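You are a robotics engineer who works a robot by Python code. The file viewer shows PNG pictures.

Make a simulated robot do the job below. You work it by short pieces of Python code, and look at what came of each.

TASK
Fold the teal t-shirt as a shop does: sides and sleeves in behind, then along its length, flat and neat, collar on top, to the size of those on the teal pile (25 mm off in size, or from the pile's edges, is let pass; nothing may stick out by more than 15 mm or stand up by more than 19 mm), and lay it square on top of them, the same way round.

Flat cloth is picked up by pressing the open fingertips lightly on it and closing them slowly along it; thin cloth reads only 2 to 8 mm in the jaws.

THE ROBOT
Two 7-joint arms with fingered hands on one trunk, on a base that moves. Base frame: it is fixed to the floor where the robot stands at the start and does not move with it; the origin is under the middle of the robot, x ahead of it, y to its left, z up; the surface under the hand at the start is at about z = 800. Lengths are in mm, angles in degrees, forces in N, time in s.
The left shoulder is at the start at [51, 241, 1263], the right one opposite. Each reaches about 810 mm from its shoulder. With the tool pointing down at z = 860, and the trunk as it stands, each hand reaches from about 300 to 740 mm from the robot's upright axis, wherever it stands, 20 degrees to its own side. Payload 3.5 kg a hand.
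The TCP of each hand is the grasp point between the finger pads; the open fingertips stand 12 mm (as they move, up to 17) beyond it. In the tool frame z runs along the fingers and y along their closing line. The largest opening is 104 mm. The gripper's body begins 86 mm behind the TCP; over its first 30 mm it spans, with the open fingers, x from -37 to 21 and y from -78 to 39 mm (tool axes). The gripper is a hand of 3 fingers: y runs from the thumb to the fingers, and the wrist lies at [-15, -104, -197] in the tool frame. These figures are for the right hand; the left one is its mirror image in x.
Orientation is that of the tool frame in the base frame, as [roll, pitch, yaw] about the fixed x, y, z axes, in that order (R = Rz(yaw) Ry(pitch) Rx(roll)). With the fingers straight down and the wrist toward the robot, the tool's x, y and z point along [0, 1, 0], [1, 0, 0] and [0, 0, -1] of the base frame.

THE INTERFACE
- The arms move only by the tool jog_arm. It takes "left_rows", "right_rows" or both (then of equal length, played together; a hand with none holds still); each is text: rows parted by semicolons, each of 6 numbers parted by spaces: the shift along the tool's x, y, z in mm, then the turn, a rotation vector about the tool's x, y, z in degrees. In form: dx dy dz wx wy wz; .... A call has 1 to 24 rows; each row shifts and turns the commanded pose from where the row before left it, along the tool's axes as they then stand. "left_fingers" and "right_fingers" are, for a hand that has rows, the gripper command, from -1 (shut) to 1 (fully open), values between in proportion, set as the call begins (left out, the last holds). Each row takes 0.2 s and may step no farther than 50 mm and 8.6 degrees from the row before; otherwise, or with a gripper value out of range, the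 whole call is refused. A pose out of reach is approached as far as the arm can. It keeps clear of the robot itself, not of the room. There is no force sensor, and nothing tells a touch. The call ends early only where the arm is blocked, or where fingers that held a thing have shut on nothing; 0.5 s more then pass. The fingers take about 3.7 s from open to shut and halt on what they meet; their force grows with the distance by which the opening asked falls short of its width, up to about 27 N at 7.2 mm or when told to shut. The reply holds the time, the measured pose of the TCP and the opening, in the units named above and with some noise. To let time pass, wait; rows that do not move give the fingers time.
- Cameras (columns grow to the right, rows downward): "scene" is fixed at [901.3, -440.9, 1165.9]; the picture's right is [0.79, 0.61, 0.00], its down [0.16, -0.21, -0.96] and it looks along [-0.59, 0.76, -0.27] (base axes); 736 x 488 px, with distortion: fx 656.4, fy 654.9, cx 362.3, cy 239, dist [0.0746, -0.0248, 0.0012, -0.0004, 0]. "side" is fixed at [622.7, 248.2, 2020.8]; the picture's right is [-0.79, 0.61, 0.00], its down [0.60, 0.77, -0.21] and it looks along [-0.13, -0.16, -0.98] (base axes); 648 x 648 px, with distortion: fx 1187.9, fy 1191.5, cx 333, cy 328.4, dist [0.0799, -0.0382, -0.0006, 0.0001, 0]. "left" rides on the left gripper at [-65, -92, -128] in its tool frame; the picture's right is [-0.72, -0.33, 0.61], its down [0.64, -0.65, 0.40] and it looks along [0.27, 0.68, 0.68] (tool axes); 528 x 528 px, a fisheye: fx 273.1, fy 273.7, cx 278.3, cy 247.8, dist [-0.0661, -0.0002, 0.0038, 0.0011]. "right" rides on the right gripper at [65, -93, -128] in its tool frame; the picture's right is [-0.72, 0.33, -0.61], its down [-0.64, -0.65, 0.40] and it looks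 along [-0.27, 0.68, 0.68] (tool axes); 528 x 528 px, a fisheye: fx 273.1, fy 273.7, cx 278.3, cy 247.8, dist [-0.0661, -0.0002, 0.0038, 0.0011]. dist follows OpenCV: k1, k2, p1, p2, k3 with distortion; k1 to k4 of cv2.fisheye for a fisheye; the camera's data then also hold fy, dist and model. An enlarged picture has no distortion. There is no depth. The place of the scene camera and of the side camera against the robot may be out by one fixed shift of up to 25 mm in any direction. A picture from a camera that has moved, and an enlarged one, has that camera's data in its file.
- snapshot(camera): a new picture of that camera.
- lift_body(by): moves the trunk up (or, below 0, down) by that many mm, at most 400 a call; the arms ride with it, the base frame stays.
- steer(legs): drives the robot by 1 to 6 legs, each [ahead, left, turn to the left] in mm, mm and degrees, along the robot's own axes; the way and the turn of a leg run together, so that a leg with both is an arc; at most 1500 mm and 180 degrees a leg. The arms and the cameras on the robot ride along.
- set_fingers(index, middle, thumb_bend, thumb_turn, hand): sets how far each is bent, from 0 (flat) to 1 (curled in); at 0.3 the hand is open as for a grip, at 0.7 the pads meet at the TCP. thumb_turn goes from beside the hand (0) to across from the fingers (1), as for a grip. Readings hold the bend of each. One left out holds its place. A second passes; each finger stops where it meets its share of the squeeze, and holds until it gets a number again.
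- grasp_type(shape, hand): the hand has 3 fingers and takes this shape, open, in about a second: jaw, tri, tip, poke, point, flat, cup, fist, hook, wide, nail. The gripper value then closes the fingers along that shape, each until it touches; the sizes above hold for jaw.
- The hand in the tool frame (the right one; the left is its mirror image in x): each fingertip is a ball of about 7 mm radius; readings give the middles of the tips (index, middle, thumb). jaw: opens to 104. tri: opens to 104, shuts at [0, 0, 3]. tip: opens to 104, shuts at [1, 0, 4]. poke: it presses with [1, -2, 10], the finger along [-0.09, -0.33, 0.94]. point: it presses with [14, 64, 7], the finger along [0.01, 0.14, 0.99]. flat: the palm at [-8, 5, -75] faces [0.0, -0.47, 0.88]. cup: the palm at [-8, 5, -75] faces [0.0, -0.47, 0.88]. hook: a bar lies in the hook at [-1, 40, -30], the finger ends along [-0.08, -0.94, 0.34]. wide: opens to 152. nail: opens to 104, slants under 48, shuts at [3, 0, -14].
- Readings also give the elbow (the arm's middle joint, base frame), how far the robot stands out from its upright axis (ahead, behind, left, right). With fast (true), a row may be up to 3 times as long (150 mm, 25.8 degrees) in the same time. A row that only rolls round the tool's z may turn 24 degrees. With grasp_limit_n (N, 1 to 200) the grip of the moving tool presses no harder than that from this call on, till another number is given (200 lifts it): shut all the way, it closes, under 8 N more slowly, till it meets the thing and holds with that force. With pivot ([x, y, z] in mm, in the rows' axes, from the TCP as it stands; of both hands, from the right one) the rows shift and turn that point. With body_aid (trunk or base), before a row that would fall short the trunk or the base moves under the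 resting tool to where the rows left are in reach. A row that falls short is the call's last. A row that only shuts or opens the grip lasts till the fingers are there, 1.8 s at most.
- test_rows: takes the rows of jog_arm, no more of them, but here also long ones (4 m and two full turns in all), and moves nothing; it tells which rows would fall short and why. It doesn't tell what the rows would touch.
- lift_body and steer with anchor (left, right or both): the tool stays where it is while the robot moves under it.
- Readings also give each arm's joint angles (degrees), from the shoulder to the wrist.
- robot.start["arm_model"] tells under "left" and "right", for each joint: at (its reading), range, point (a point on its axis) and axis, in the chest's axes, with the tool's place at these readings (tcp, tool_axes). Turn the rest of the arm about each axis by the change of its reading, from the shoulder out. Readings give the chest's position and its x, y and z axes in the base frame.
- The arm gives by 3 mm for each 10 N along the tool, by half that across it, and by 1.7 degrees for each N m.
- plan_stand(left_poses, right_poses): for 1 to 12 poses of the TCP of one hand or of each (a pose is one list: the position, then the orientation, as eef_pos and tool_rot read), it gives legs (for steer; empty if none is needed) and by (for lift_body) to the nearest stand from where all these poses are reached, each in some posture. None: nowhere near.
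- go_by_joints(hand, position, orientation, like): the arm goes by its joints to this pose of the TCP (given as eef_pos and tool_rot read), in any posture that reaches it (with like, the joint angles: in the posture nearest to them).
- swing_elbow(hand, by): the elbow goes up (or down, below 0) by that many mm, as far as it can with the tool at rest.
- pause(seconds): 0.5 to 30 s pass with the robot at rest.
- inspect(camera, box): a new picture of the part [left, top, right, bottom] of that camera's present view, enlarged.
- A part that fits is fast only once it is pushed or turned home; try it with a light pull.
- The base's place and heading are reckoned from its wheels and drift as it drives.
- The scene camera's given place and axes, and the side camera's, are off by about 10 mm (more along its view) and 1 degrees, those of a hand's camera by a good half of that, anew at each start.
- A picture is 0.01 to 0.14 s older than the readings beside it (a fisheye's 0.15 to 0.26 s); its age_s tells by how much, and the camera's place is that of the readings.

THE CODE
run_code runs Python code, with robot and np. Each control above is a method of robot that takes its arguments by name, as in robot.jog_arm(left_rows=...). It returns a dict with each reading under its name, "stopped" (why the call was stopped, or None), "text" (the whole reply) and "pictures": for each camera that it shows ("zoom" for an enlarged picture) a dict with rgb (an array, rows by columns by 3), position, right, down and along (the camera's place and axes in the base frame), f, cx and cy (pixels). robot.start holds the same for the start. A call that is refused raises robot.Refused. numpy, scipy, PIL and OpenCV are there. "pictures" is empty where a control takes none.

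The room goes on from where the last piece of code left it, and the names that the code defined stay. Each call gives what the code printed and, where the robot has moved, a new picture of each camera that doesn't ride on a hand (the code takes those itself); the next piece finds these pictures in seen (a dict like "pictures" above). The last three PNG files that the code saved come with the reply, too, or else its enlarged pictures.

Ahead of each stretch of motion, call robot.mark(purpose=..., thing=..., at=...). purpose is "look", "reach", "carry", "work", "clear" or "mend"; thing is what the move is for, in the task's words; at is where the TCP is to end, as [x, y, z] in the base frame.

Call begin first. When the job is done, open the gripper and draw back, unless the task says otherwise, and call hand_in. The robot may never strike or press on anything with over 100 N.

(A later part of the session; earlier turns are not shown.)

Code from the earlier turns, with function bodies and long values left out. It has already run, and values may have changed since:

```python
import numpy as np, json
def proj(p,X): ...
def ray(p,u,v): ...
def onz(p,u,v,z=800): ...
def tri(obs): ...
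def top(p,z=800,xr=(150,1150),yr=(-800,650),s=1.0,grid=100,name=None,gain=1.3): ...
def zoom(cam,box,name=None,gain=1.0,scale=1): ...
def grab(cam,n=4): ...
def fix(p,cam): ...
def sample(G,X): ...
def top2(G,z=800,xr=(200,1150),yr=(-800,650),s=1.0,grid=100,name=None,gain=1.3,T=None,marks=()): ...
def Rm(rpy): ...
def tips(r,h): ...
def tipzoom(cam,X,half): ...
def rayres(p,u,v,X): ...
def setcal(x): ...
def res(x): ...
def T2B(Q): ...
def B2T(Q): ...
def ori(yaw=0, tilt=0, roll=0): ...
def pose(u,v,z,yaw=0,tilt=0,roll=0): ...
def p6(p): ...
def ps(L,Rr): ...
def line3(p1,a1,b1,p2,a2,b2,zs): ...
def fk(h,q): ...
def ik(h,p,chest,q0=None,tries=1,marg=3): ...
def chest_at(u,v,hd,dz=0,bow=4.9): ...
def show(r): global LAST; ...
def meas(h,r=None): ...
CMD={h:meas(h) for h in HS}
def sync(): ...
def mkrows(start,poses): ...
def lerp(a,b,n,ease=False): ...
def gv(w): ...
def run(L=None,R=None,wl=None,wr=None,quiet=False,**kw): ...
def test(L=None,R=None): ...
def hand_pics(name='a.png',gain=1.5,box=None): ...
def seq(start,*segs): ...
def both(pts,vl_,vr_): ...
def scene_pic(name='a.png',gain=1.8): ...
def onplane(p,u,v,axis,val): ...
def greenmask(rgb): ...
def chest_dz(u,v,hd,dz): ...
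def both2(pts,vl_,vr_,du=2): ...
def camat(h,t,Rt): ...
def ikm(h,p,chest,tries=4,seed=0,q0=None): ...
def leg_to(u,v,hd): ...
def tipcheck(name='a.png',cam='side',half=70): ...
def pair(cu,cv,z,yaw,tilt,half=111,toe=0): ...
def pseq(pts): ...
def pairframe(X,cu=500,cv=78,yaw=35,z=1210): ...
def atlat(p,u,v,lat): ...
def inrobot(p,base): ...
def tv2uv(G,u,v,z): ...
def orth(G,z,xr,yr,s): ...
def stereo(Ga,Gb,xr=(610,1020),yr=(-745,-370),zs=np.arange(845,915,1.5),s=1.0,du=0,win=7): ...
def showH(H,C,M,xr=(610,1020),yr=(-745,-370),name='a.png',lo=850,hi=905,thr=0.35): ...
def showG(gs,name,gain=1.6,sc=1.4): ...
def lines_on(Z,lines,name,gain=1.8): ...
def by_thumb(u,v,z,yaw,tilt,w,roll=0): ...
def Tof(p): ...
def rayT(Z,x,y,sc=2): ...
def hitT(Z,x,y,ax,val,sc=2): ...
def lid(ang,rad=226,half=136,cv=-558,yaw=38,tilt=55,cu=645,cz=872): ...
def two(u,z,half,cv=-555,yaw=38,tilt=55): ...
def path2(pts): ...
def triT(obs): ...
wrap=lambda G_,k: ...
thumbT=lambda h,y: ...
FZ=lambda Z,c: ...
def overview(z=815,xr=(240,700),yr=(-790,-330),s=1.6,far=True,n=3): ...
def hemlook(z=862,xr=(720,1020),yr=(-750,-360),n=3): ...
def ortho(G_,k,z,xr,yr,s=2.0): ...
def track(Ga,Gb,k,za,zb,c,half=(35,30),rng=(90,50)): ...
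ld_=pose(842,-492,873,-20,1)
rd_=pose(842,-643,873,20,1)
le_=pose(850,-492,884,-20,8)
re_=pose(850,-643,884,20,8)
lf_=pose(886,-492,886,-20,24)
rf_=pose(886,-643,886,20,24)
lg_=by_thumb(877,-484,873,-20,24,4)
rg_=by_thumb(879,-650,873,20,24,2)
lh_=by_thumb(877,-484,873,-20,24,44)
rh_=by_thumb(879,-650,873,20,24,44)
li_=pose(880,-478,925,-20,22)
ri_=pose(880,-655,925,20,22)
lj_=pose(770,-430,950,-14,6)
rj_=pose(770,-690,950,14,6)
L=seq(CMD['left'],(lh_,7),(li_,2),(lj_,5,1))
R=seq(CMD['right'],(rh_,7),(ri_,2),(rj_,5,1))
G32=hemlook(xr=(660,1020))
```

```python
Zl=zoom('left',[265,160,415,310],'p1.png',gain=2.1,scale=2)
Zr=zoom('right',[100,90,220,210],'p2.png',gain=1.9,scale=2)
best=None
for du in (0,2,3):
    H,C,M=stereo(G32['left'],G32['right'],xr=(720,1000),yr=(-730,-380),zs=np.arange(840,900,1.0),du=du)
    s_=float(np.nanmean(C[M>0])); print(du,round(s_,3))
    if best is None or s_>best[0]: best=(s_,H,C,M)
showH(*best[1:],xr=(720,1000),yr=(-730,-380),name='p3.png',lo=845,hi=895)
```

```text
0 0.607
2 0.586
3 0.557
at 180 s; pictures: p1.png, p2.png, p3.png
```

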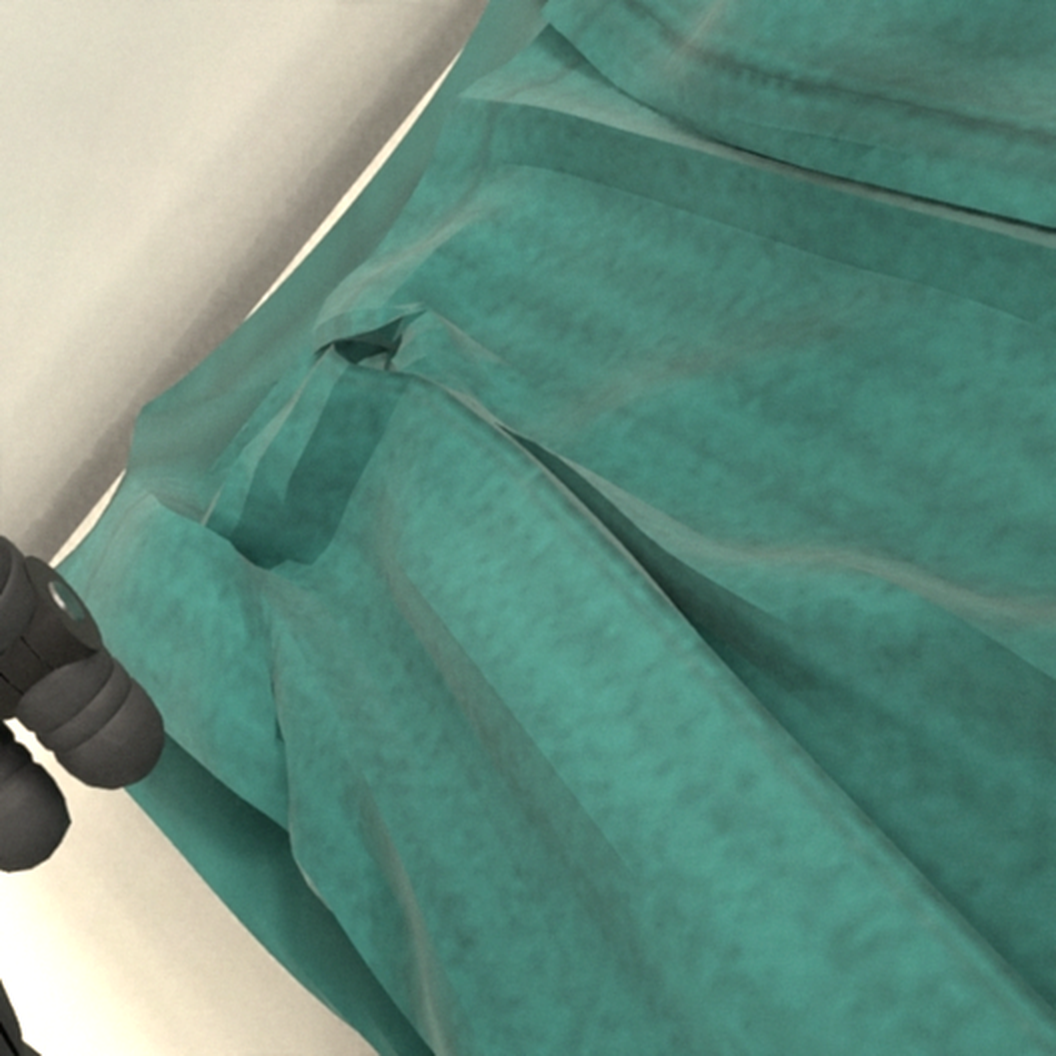

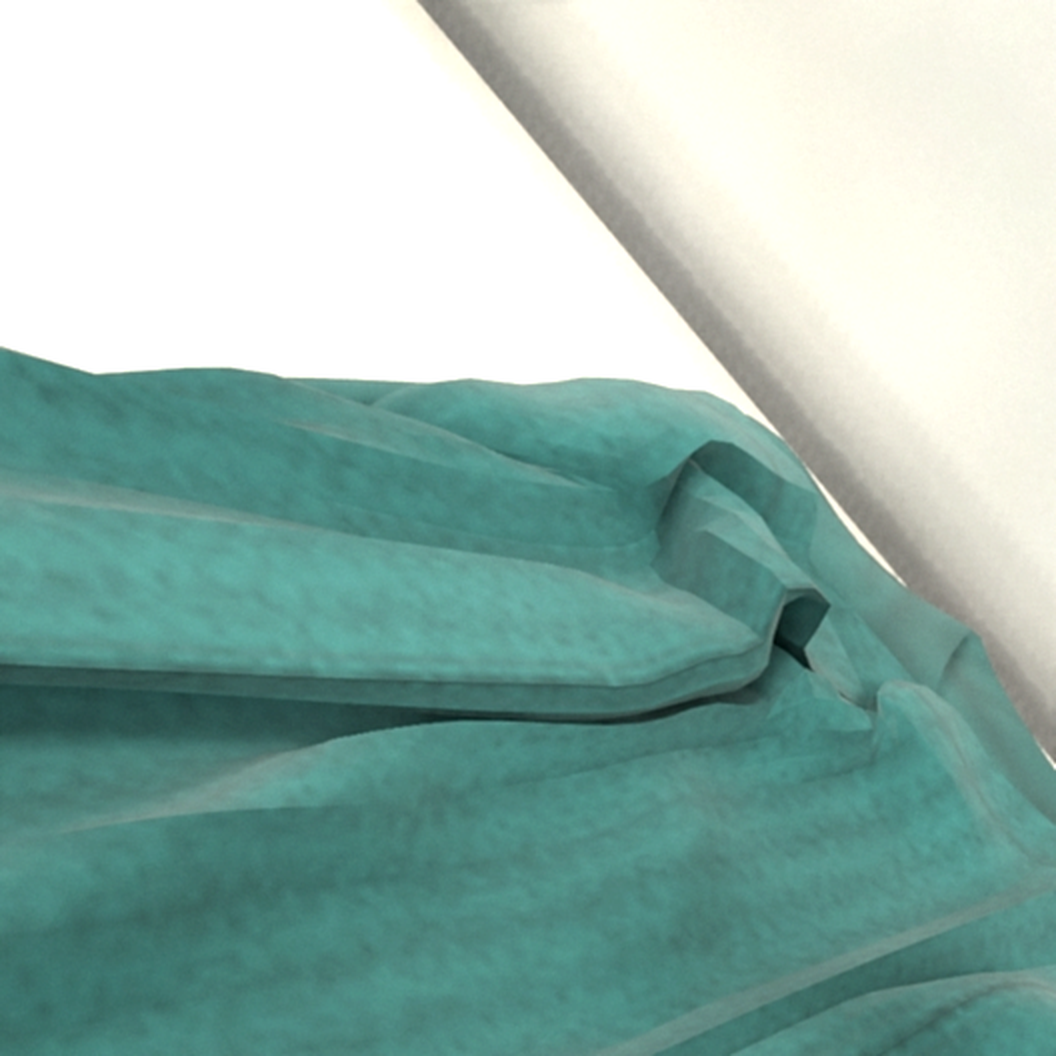

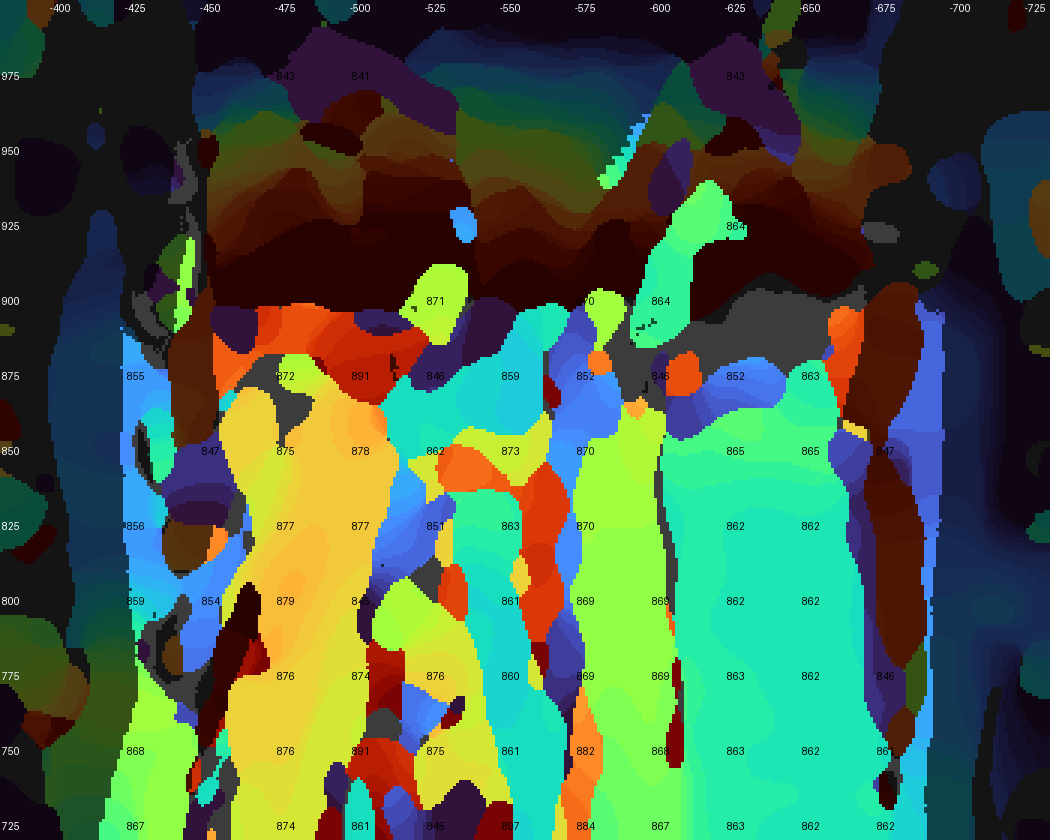

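```python
for h in ['left','right']:
    r=robot.set_fingers(index=0.33,middle=0.33,thumb_bend=0.15,thumb_turn=0.0,hand=h); LAST=r
show(r)
print(r['left_fingertips'],r['right_fingertips'],r['left_bend'],r['right_bend'])
G33=hand_pics('a.png',gain=1.6)
```

```text
left T [ 769.2 -430.6  950.1] rot [174.1, 0.1, 81.2] w 118.1 q [69.4, 18.6, -44.5, 86.1, 32.3, -80.6, 29.4] elb [ 462. -216. 1020.] tips [[-6.2, 53.5, 4.4], [10.7, 54.9, 4.6], [-46.2, -71.4, -11.1]]
right T [ 768.8 -690.2  949.8] rot [173.9, 0.3, 109.3] w 105.1 q [62.2, 17.2, -29.2, 87.4, 28.7, -83.8, 15.2] elb [ 439. -849.  992.] tips [[5.4, 47.3, 5.1], [-10.7, 54.7, 4.1], [23.8, -71.2, -3.7]]
stopped None t 182.9 base [160.2, -513.3, 4.6] chest [ 177. -529. 1155.] bow 9.9 [-248.0, 506.0]
[[-6.2, 53.5, 4.4], [10.7, 54.9, 4.6], [-46.2, -71.4, -11.1]] [[5.4, 47.3, 5.1], [-10.7, 54.7, 4.1], [23.8, -71.2, -3.7]] [0.34, 0.33, 0.15, 0.73] [0.38, 0.33, 0.26, 0.82]
at 183 s; pictures: scene, side, a.png
```

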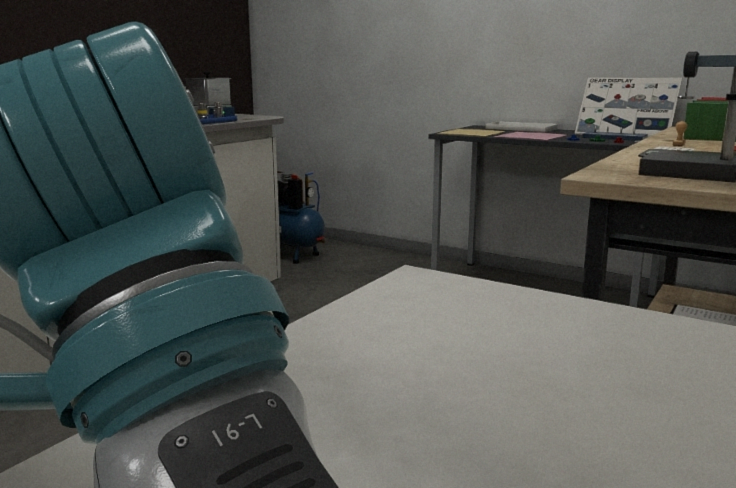

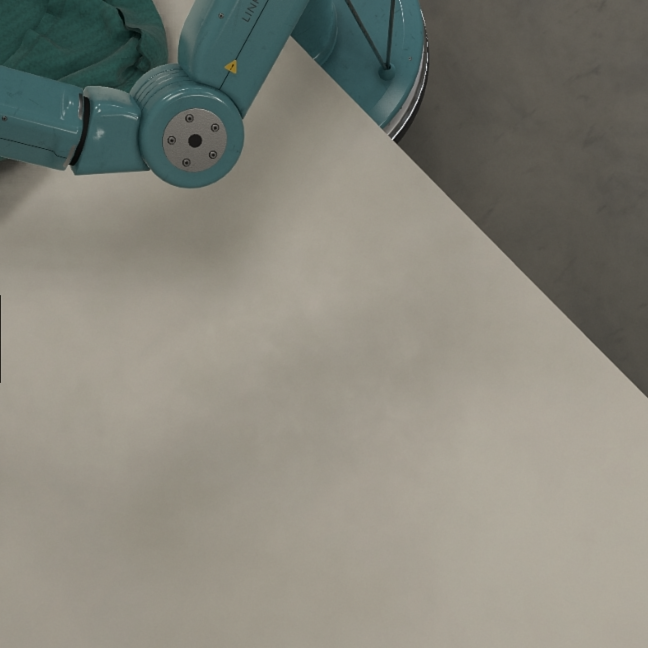

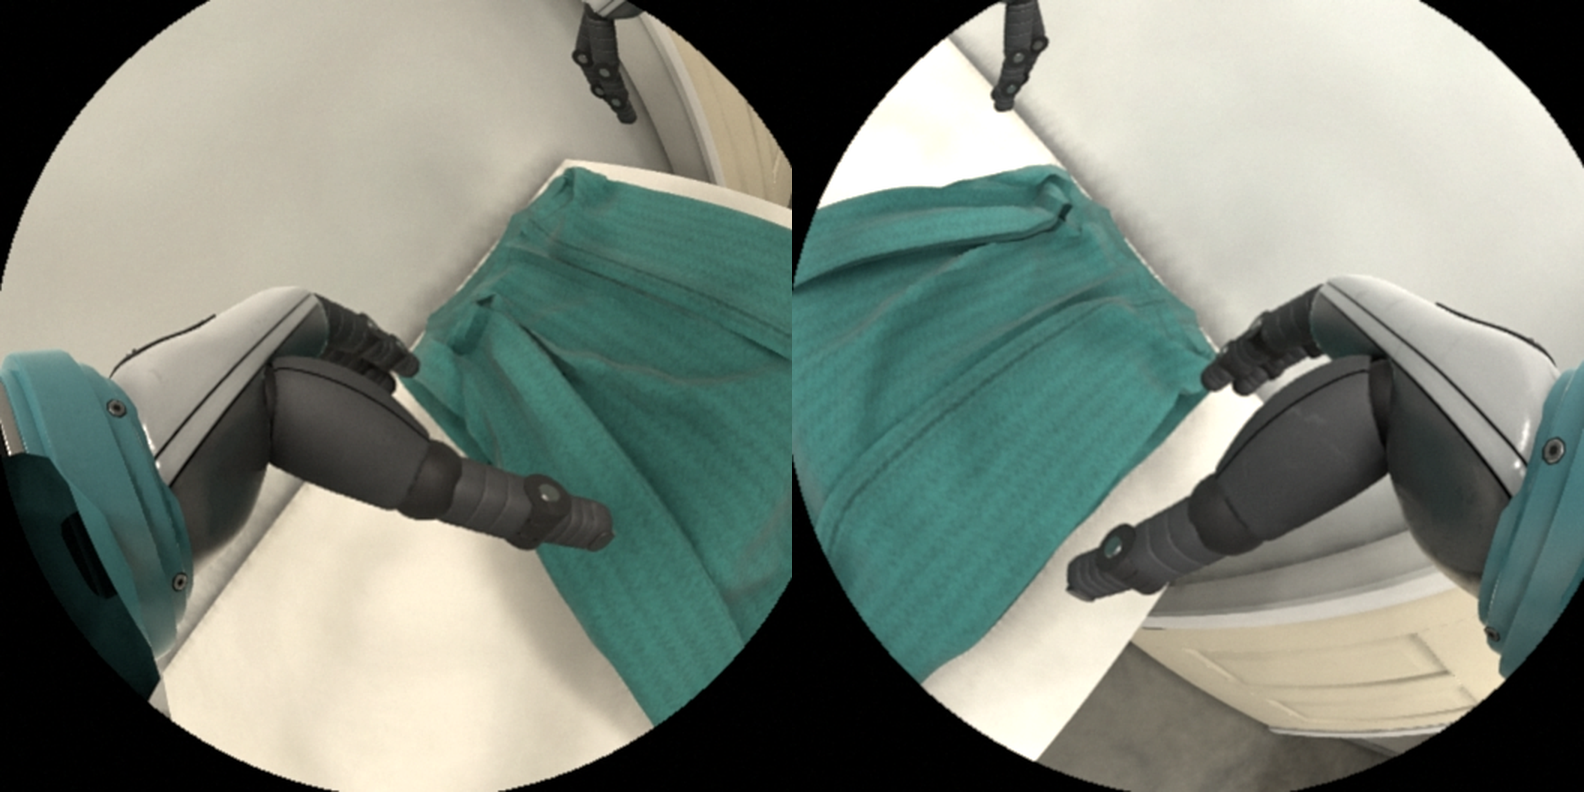

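```python
try:
    r=robot.grasp_type(shape='point',hand='both'); LAST=r
except robot.Refused as e:
    print('refused',e)
    for h in ['left','right']:
        r=robot.grasp_type(shape='point',hand=h); LAST=r
show(r)
print(r['left_fingertips'],r['right_fingertips'],r['left_bend'],r['right_bend'],r['left_shape'])
G33=hand_pics('a.png',gain=1.6)
```

```text
refused no such shape or hand
left T [ 769.2 -430.6  950.1] rot [174.1, 0.1, 81.2] w 0.0 q [69.4, 18.6, -44.5, 86.1, 32.3, -80.6, 29.4] elb [ 462. -216. 1020.] tips [[-13.1, 58.8, 2.6], [10.5, -7.5, -57.5], [-17.8, 31.1, -27.4]]
right T [ 768.8 -690.1  949.8] rot [173.9, 0.3, 109.3] w 0.0 q [62.2, 17.2, -29.2, 87.4, 28.7, -83.8, 15.2] elb [ 439. -849.  992.] tips [[12.6, 61.5, -0.1], [-9.7, -8.1, -52.9], [19.4, 33.1, -28.2]]
stopped None t 186.1 base [160.2, -513.3, 4.6] chest [ 177. -529. 1155.] bow 9.9 [-248.0, 506.0]
[[-13.1, 58.8, 2.6], [10.5, -7.5, -57.5], [-17.8, 31.1, -27.4]] [[12.6, 61.5, -0.1], [-9.7, -8.1, -52.9], [19.4, 33.1, -28.2]] [0.29, 1.0, 0.99, 0.87] [0.26, 0.96, 1.0, 0.65] point
at 186 s; pictures: scene, side, a.png
```

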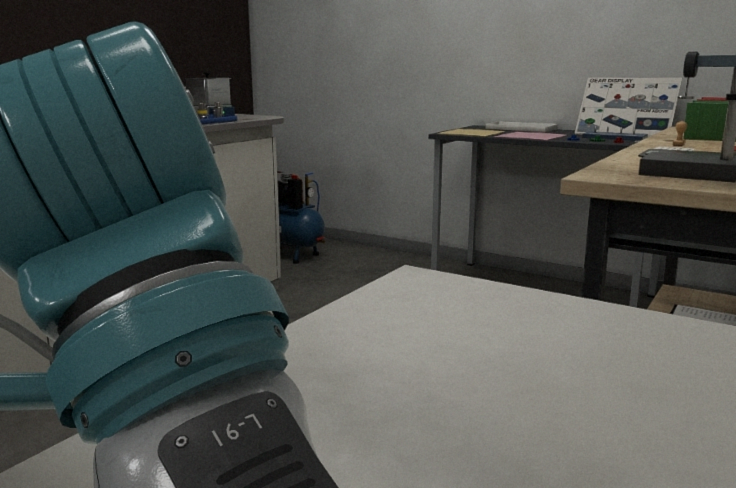

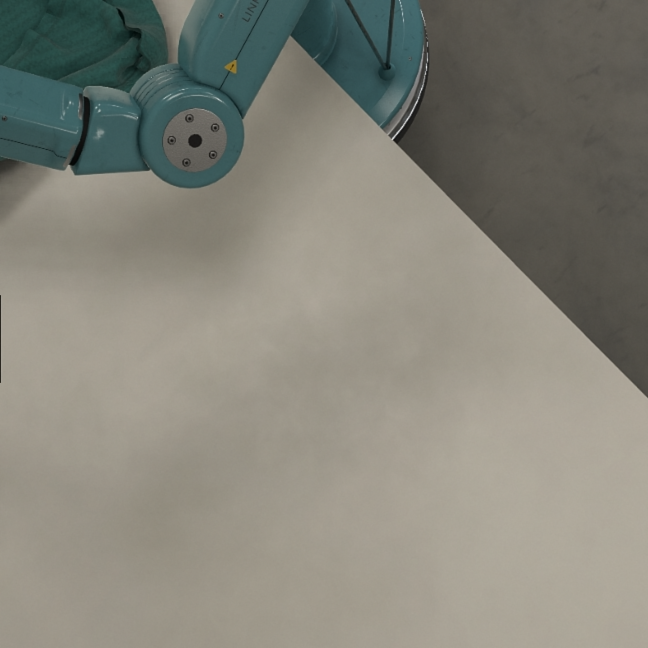

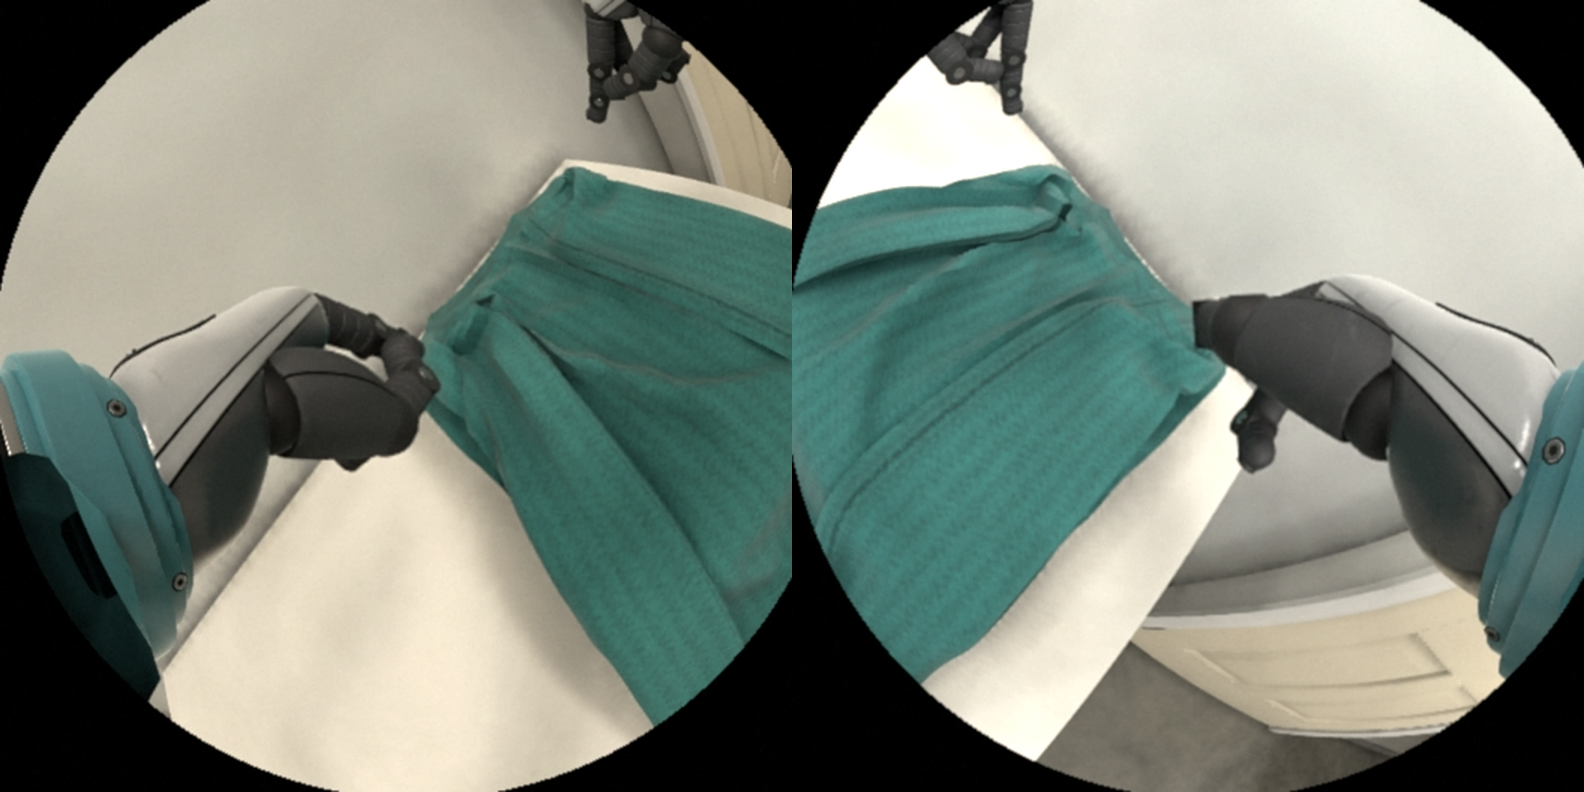

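```python
zr_=fix(Zr,'right'); zl_=fix(Zl,'left')
for xy in [(810,545),(840,620),(875,705),(815,495),(1000,770)]:
    print(xy,[hitT(zr_,*xy,2,z_).tolist() for z_ in (862,870)])
print('ridge inner end',triT([(zl_,335,348,2),(zr_,812,590,2)]))
print('ridge outer end',triT([(zl_,205,523,2),(zr_,695,460,2)]))
def by_tip(h,u,v,z,yaw,tilt,t=None,roll=0):
    if t is None: t=np.array(LAST[h+'_fingertips'][0],float)
    p,Rr=pose(u,v,z,yaw,tilt,roll); return (p-Rr@np.array(t,float),Rr)
la_=by_tip('left',918,-490,905,-12,6); ra_=by_tip('right',922,-648,905,12,6)
lb_=by_tip('left',918,-490,869,-12,6); rb_=by_tip('right',922,-648,869,12,6)
lc_=by_tip('left',956,-480,869,-10,12); rc_=by_tip('right',956,-658,869,10,12)
L=seq(CMD['left'],(la_,4),(lb_,3,1),(lc_,4)); R=seq(CMD['right'],(ra_,4),(rb_,3,1),(rc_,4))
print(test(L,R))
```

```text
(810, 545) [[932.0, -471.0, 862.0], [921.0, -478.0, 870.0]]
(840, 620) [[922.0, -493.0, 862.0], [912.0, -499.0, 870.0]]
(875, 705) [[912.0, -516.0, 862.0], [902.0, -521.0, 870.0]]
(815, 495) [[947.0, -457.0, 862.0], [936.0, -464.0, 870.0]]
(1000, 770) [[933.0, -540.0, 862.0], [922.0, -544.0, 870.0]]
ridge inner end (array([ 881., -509.,  893.]), [0.6, 0.6])
ridge outer end (array([ 887., -471.,  886.]), [0.8, 0.8])
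left hand would fall short: row 11 (row 11: the arm is stretched; short by 12.0 mm and 2.0 degrees; the last pose is in reach with the trunk moved by -100.0 mm; with body_aid the robot looks for a place from which the rows are in reach)
left fingertips at the last pose, as now bent (base frame): [[995.0, -392.0, 869.0], [920.0, -362.0, 914.0], [961.0, -394.0, 893.0]]
right fingertips at the last pose, as now bent (base frame): [[1011.0, -569.0, 868.0], [940.0, -612.0, 906.0], [976.0, -572.0, 891.0]]
None
at 186 s; pictures: scene, side
```

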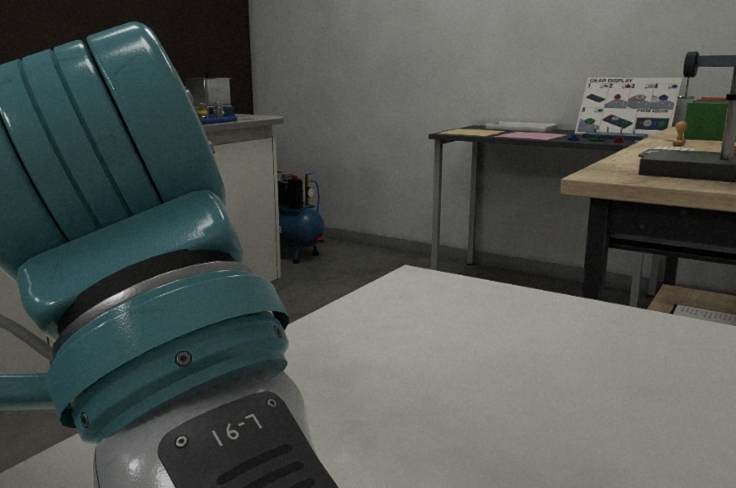

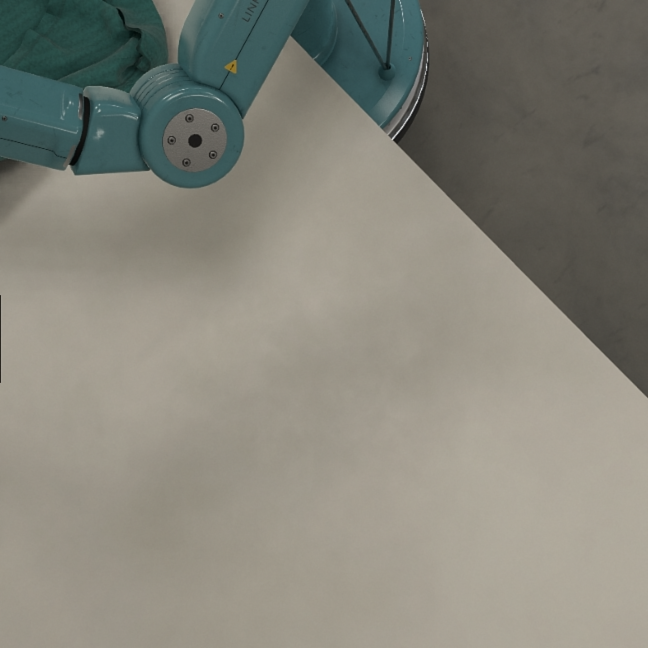

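```python
la_=by_tip('left',909,-494,902,-12,6); ra_=by_tip('right',920,-646,902,12,6)
r=run(seq(CMD['left'],(la_,5,1)),seq(CMD['right'],(ra_,5,1)))
lb_=by_tip('left',909,-494,869,-12,6); rb_=by_tip('right',920,-646,869,12,6)
lc_=by_tip('left',948,-484,869,-9,16); rc_=by_tip('right',950,-657,869,9,14)
L=seq(CMD['left'],(lb_,3,1),(lc_,5)); R=seq(CMD['right'],(rb_,3,1),(rc_,5))
print(test(L,R))
r=run(L,R)
for h in ['left','right']: print(h,np.round(B2T(np.array(r[h+'_eef_pos'])+CMD[h][1]@np.array(r[h+'_fingertips'][0])),1))
G34=hemlook(xr=(720,1020))
```

```text
left T [ 853.4 -469.1  898.9] rot [174.1, -0.1, 83.3] w 0.0 q [77.7, 1.7, -46.6, 45.1, 28.9, -59.8, 21.6] elb [ 487. -304. 1055.] tips [[-13.1, 58.8, 2.6], [11.2, -7.7, -57.8], [-17.8, 31.1, -27.4]]
right T [ 861.7 -671.   895.4] rot [174.0, -0.1, 107.6] w 0.0 q [74.1, 4.7, -31.3, 45.1, 26.6, -60.3, 6.0] elb [ 475. -783. 1042.] tips [[12.9, 59.0, 2.5], [-9.3, -6.8, -56.9], [17.2, 30.8, -26.5]]
stopped None t 187.6 base [160.1, -513.3, 4.6] chest [ 177. -529. 1155.] bow 9.9 [-248.0, 506.0]
every row is in reach
left fingertips at the last pose, as now bent (base frame): [[987.0, -396.0, 870.0], [909.0, -368.0, 910.0], [952.0, -399.0, 891.0]]
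right fingertips at the last pose, as now bent (base frame): [[1004.0, -569.0, 869.0], [934.0, -610.0, 911.0], [970.0, -573.0, 891.0]]
None
left T [ 893.  -462.1  856. ] rot [163.9, 0.1, 86.4] w 0.0 q [76.0, -2.3, -47.1, 30.1, 20.8, -37.9, 26.0] elb [ 482. -326. 1047.] tips [[-13.1, 58.8, 2.6], [11.2, -7.7, -57.8], [-17.8, 31.1, -27.4]]
right T [ 893.6 -678.6  856.7] rot [166.0, -0.1, 104.4] w 0.0 q [73.3, 2.2, -30.8, 32.9, 23.2, -41.3, 6.6] elb [ 475. -770. 1038.] tips [[13.4, 62.9, 0.5], [-9.3, -6.8, -56.9], [17.2, 30.8, -26.5]]
stopped None t 190.0 base [160.2, -513.3, 4.6] chest [ 177. -529. 1155.] bow 9.9 [-248.0, 506.0]
left [ 947.5 -484.   869.7]
right [ 951.9 -655.8  871.4]
at 190 s; pictures: scene, side, b.png, a.png
```

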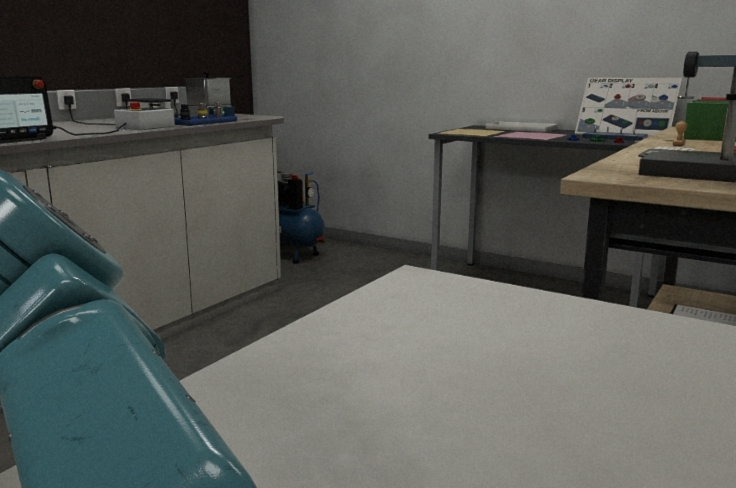

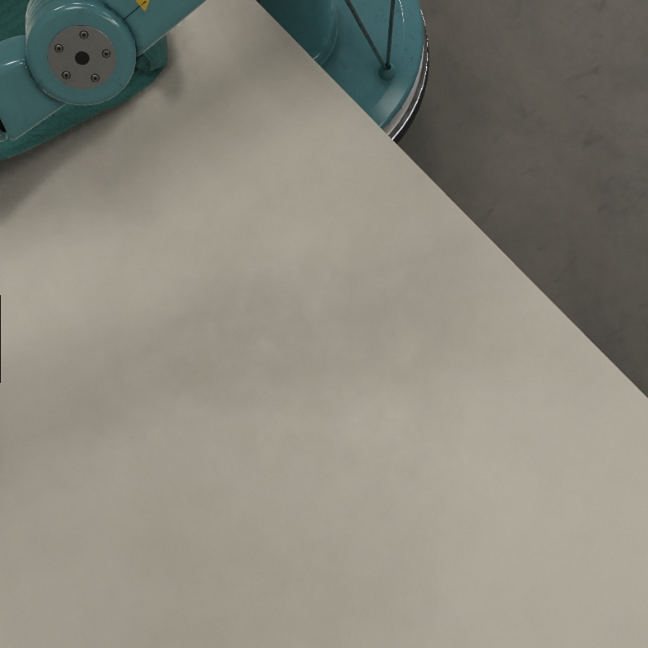

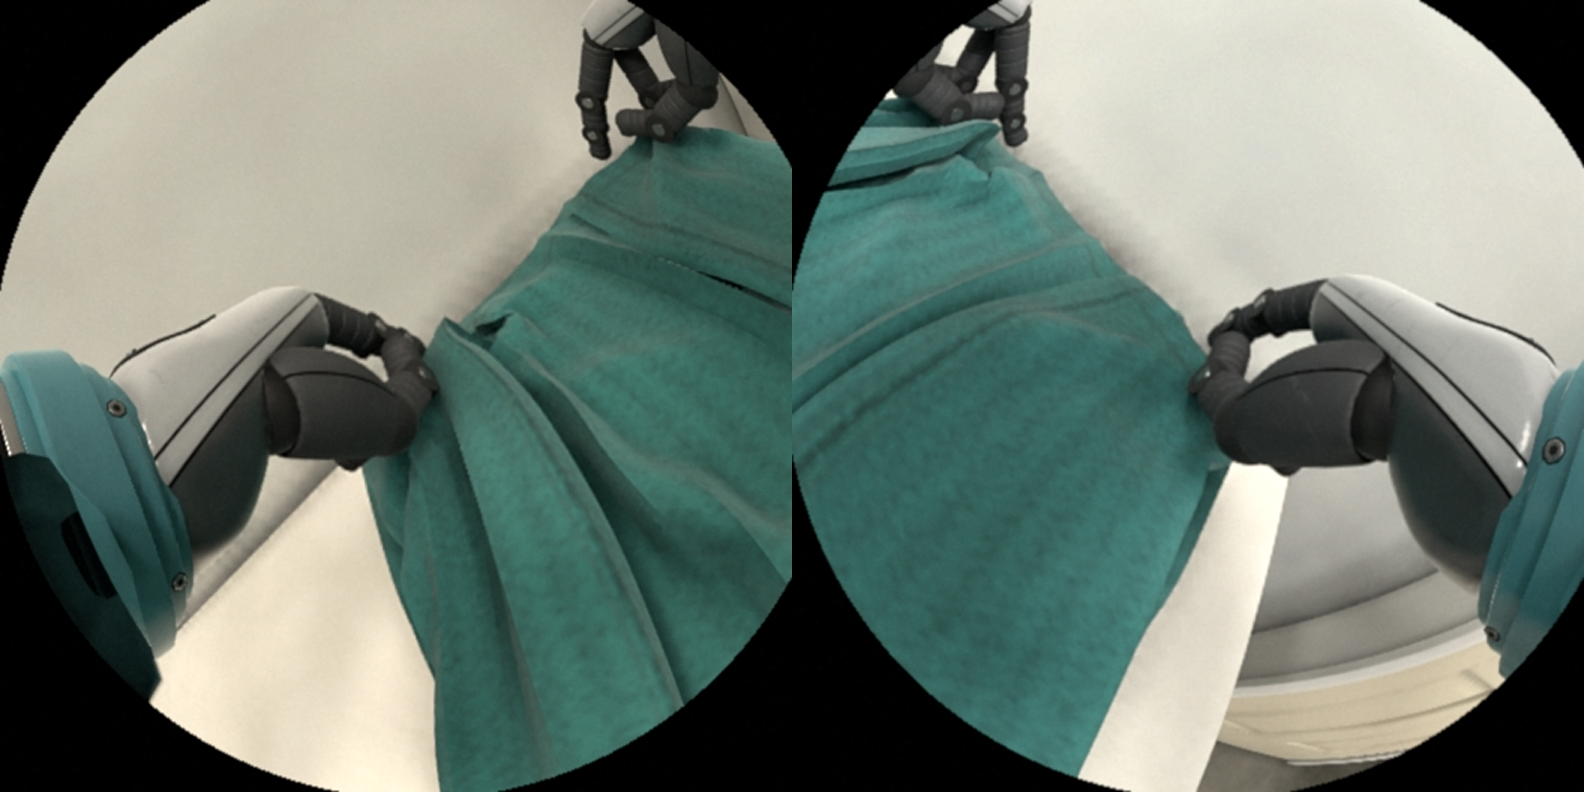

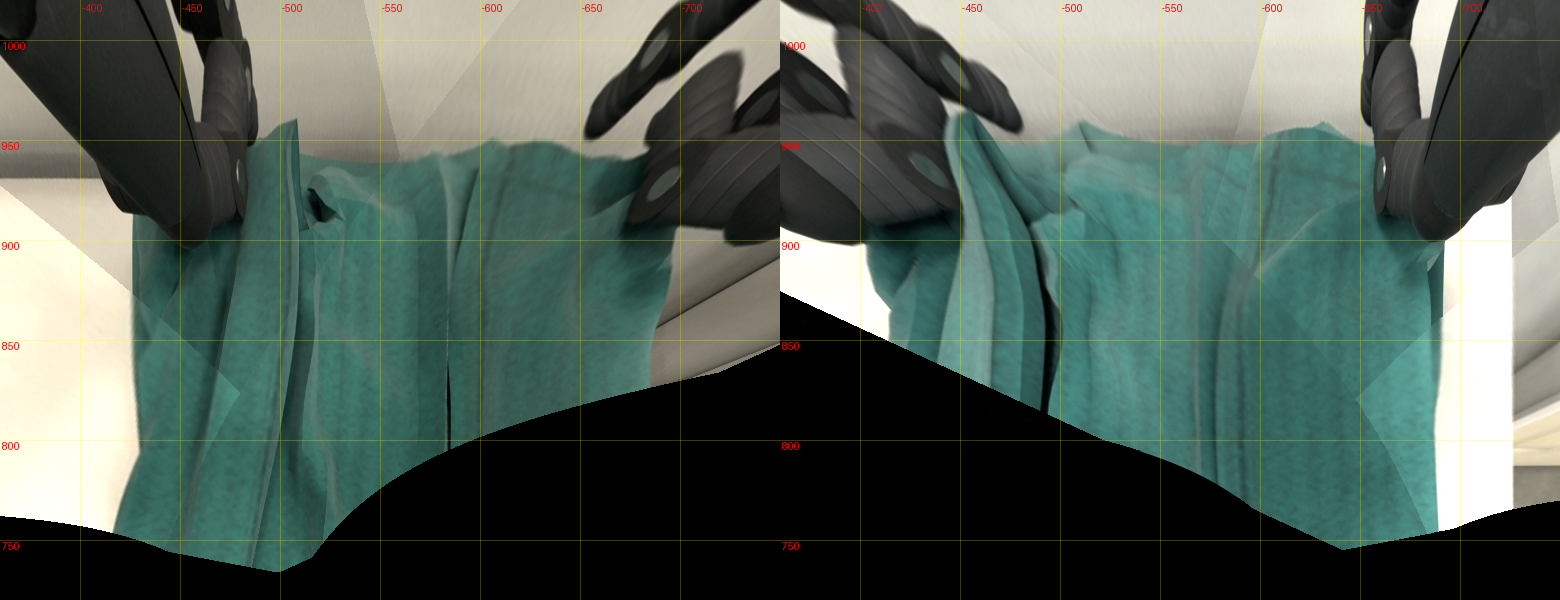

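```python
ld_=pose(880,-455,905,-9,16); rd_=pose(880,-685,905,9,14)
le_=pose(760,-415,955,-12,6); re_=pose(760,-705,955,12,6)
r=run(seq(CMD['left'],(ld_,2),(le_,5,1)),seq(CMD['right'],(rd_,2),(re_,5,1)))
G35=hemlook(xr=(660,1020))
Zl=zoom('left',[275,150,425,300],'p1.png',gain=2.1,scale=2)
```

```text
left T [ 759.  -414.8  955.5] rot [173.9, 0.1, 83.4] w 0.0 q [69.2, 22.0, -45.3, 90.7, 33.0, -82.5, 33.0] elb [ 458. -198. 1022.] tips [[-13.1, 58.8, 2.6], [11.2, -7.7, -57.8], [-17.8, 31.1, -27.4]]
right T [ 758.8 -705.8  954.3] rot [174.0, 0.1, 107.1] w 0.0 q [61.0, 19.4, -28.3, 91.1, 28.8, -86.0, 17.3] elb [ 433. -861.  990.] tips [[13.4, 62.9, 0.5], [-9.3, -6.8, -56.9], [17.2, 30.8, -26.5]]
stopped None t 192.0 base [160.2, -513.3, 4.6] chest [ 177. -529. 1155.] bow 9.9 [-248.0, 506.0]
at 192 s; pictures: scene, side, b.png, a.png, p1.png
```

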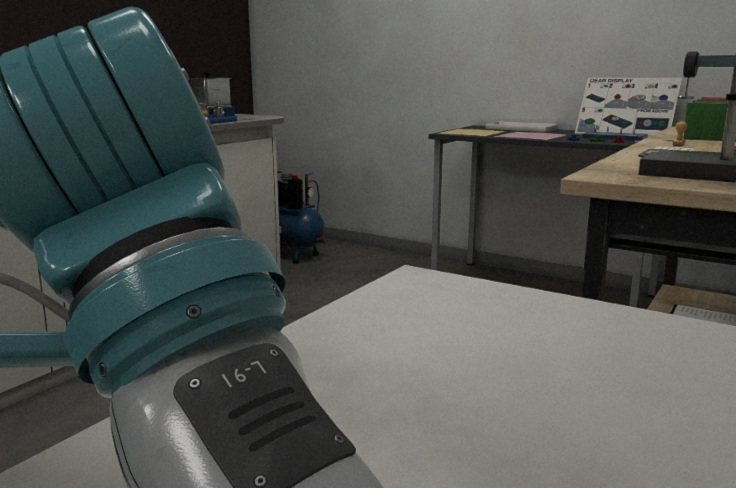

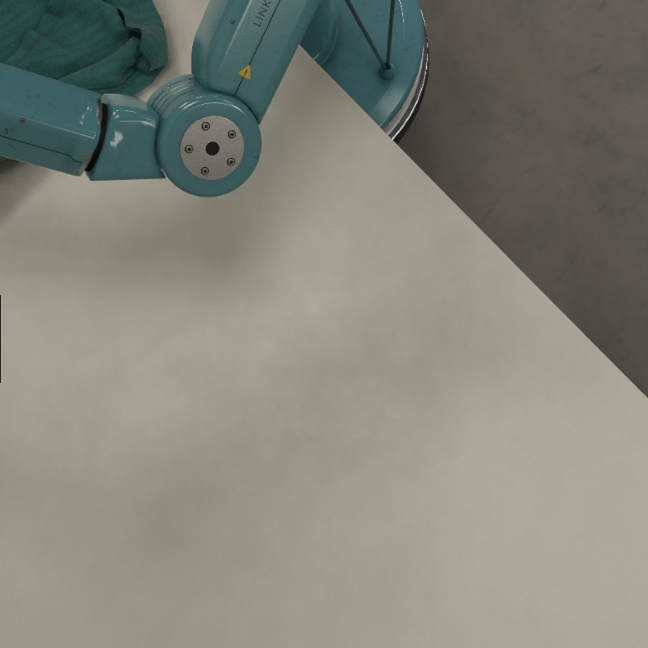

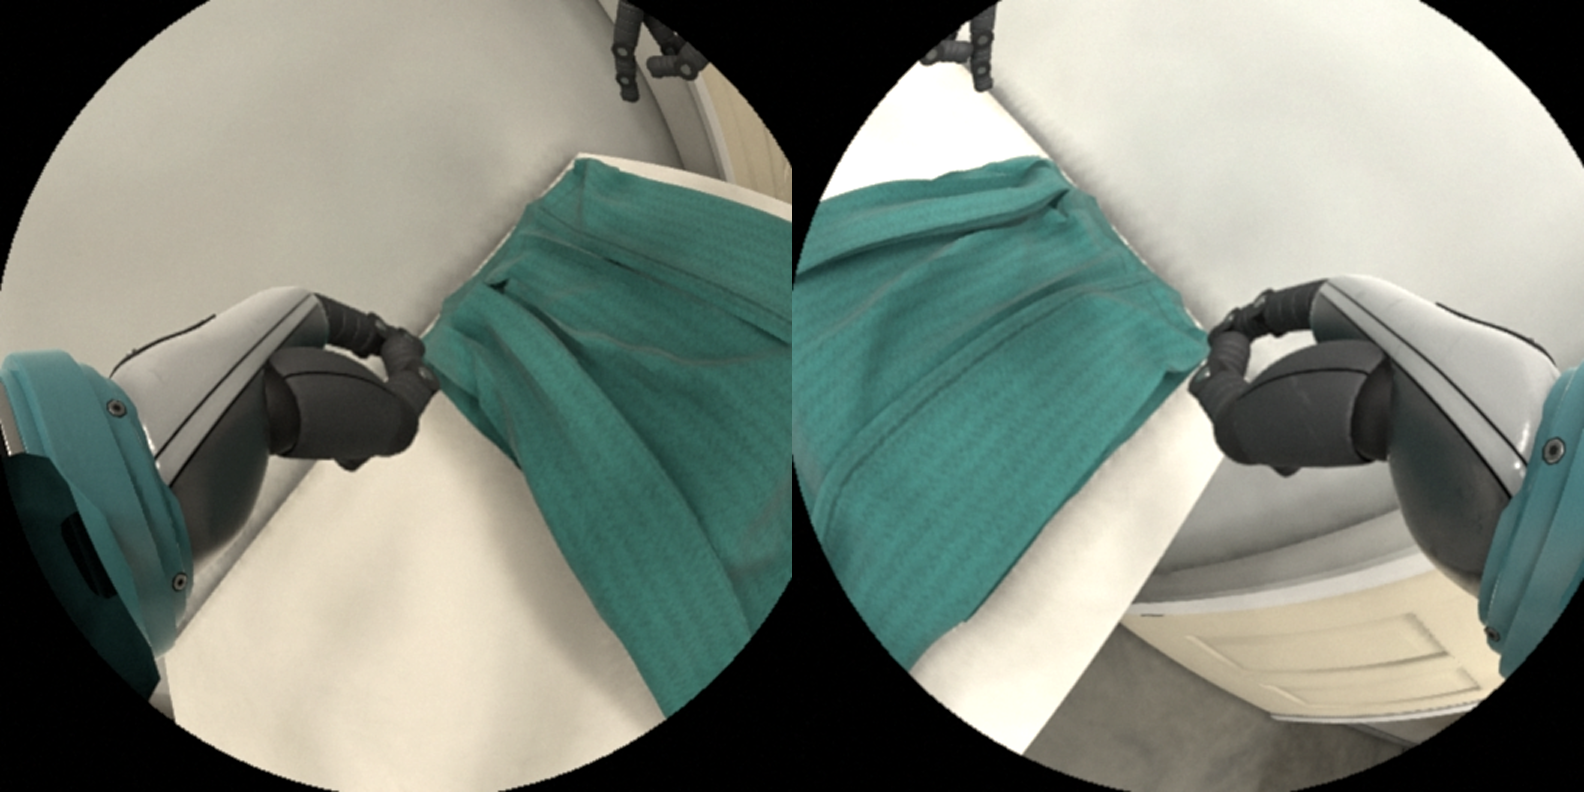

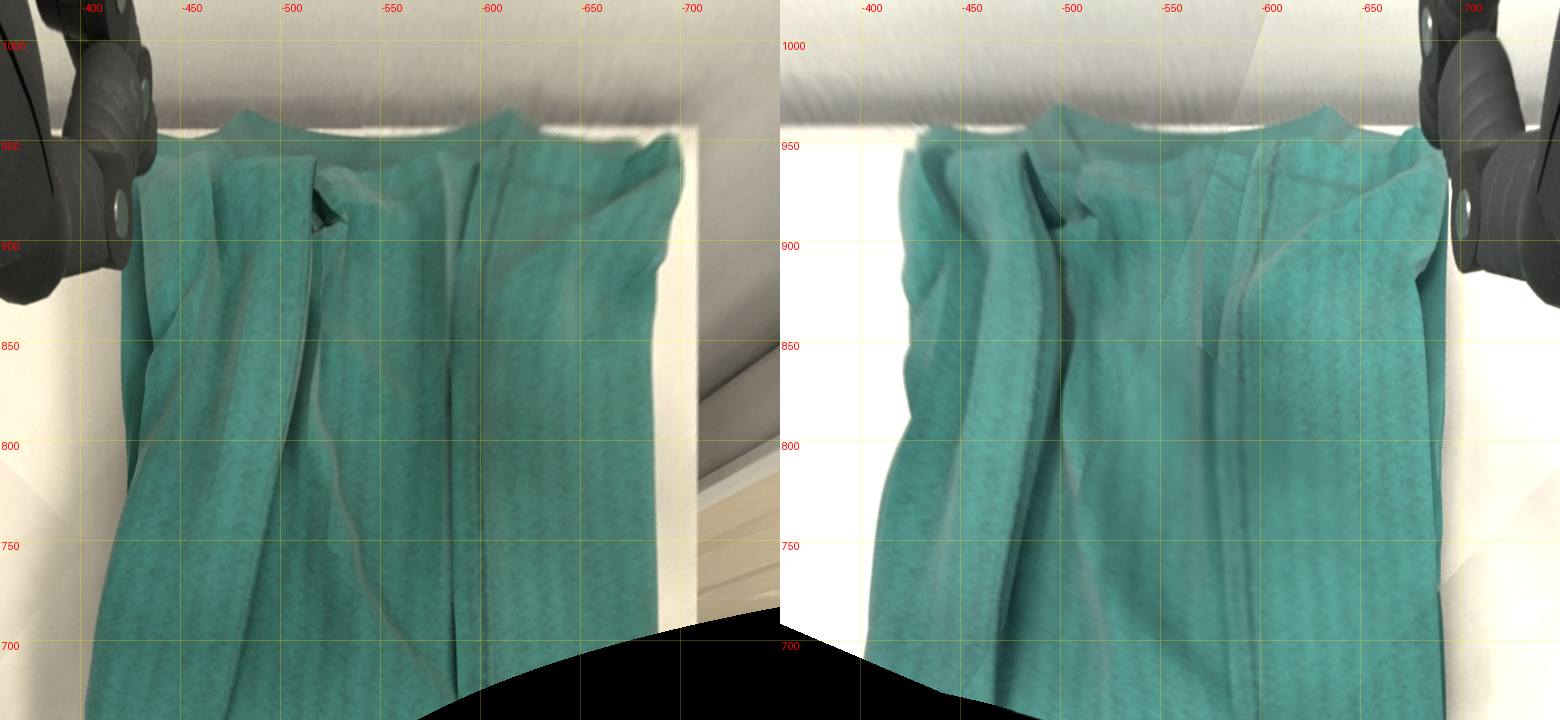

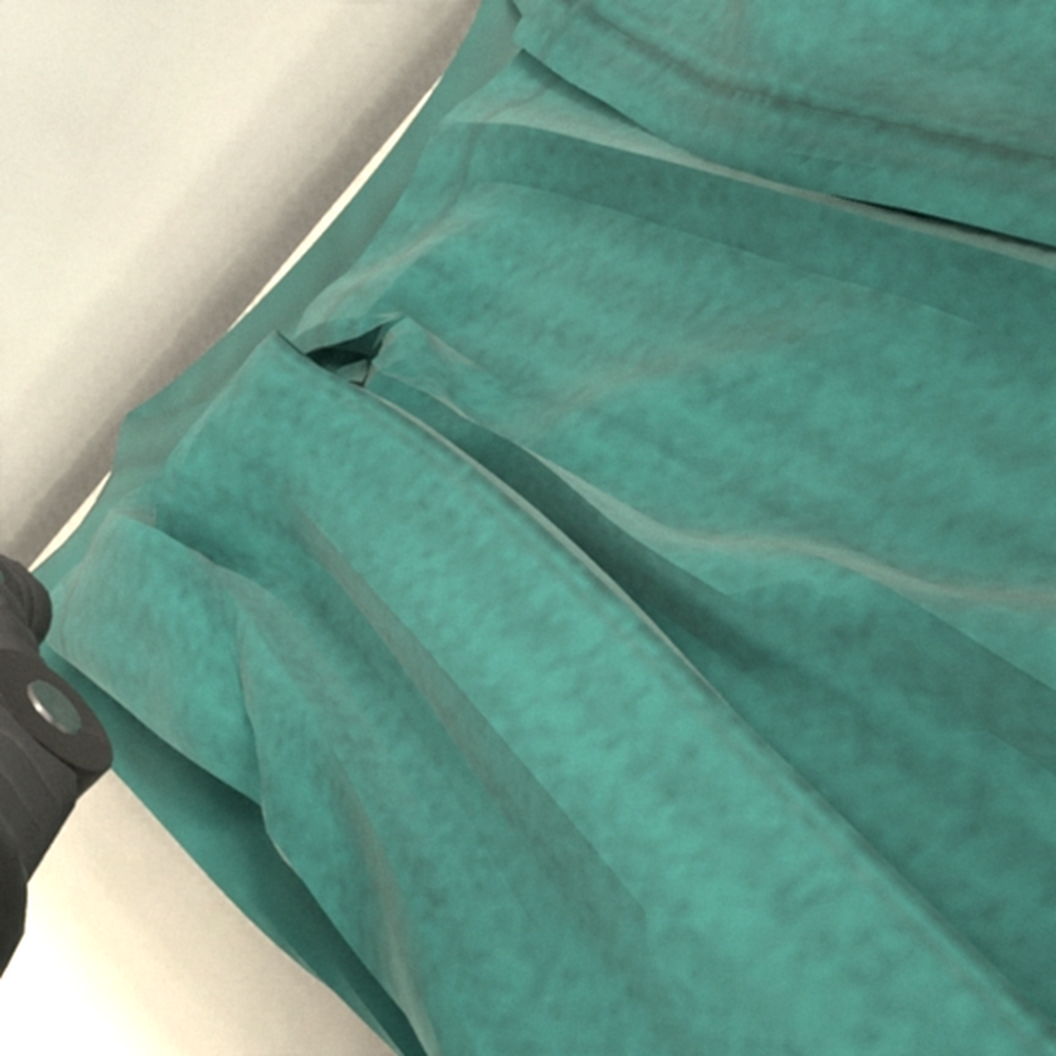

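```python
Zr=zoom('right',[110,75,230,195],'p2.png',gain=1.9,scale=2)
zl_=fix(Zl,'left'); zr_=fix(Zr,'right')
Zl0,Zr0=Zl,Zr
```

```text
at 192 s; pictures: p2.png
```

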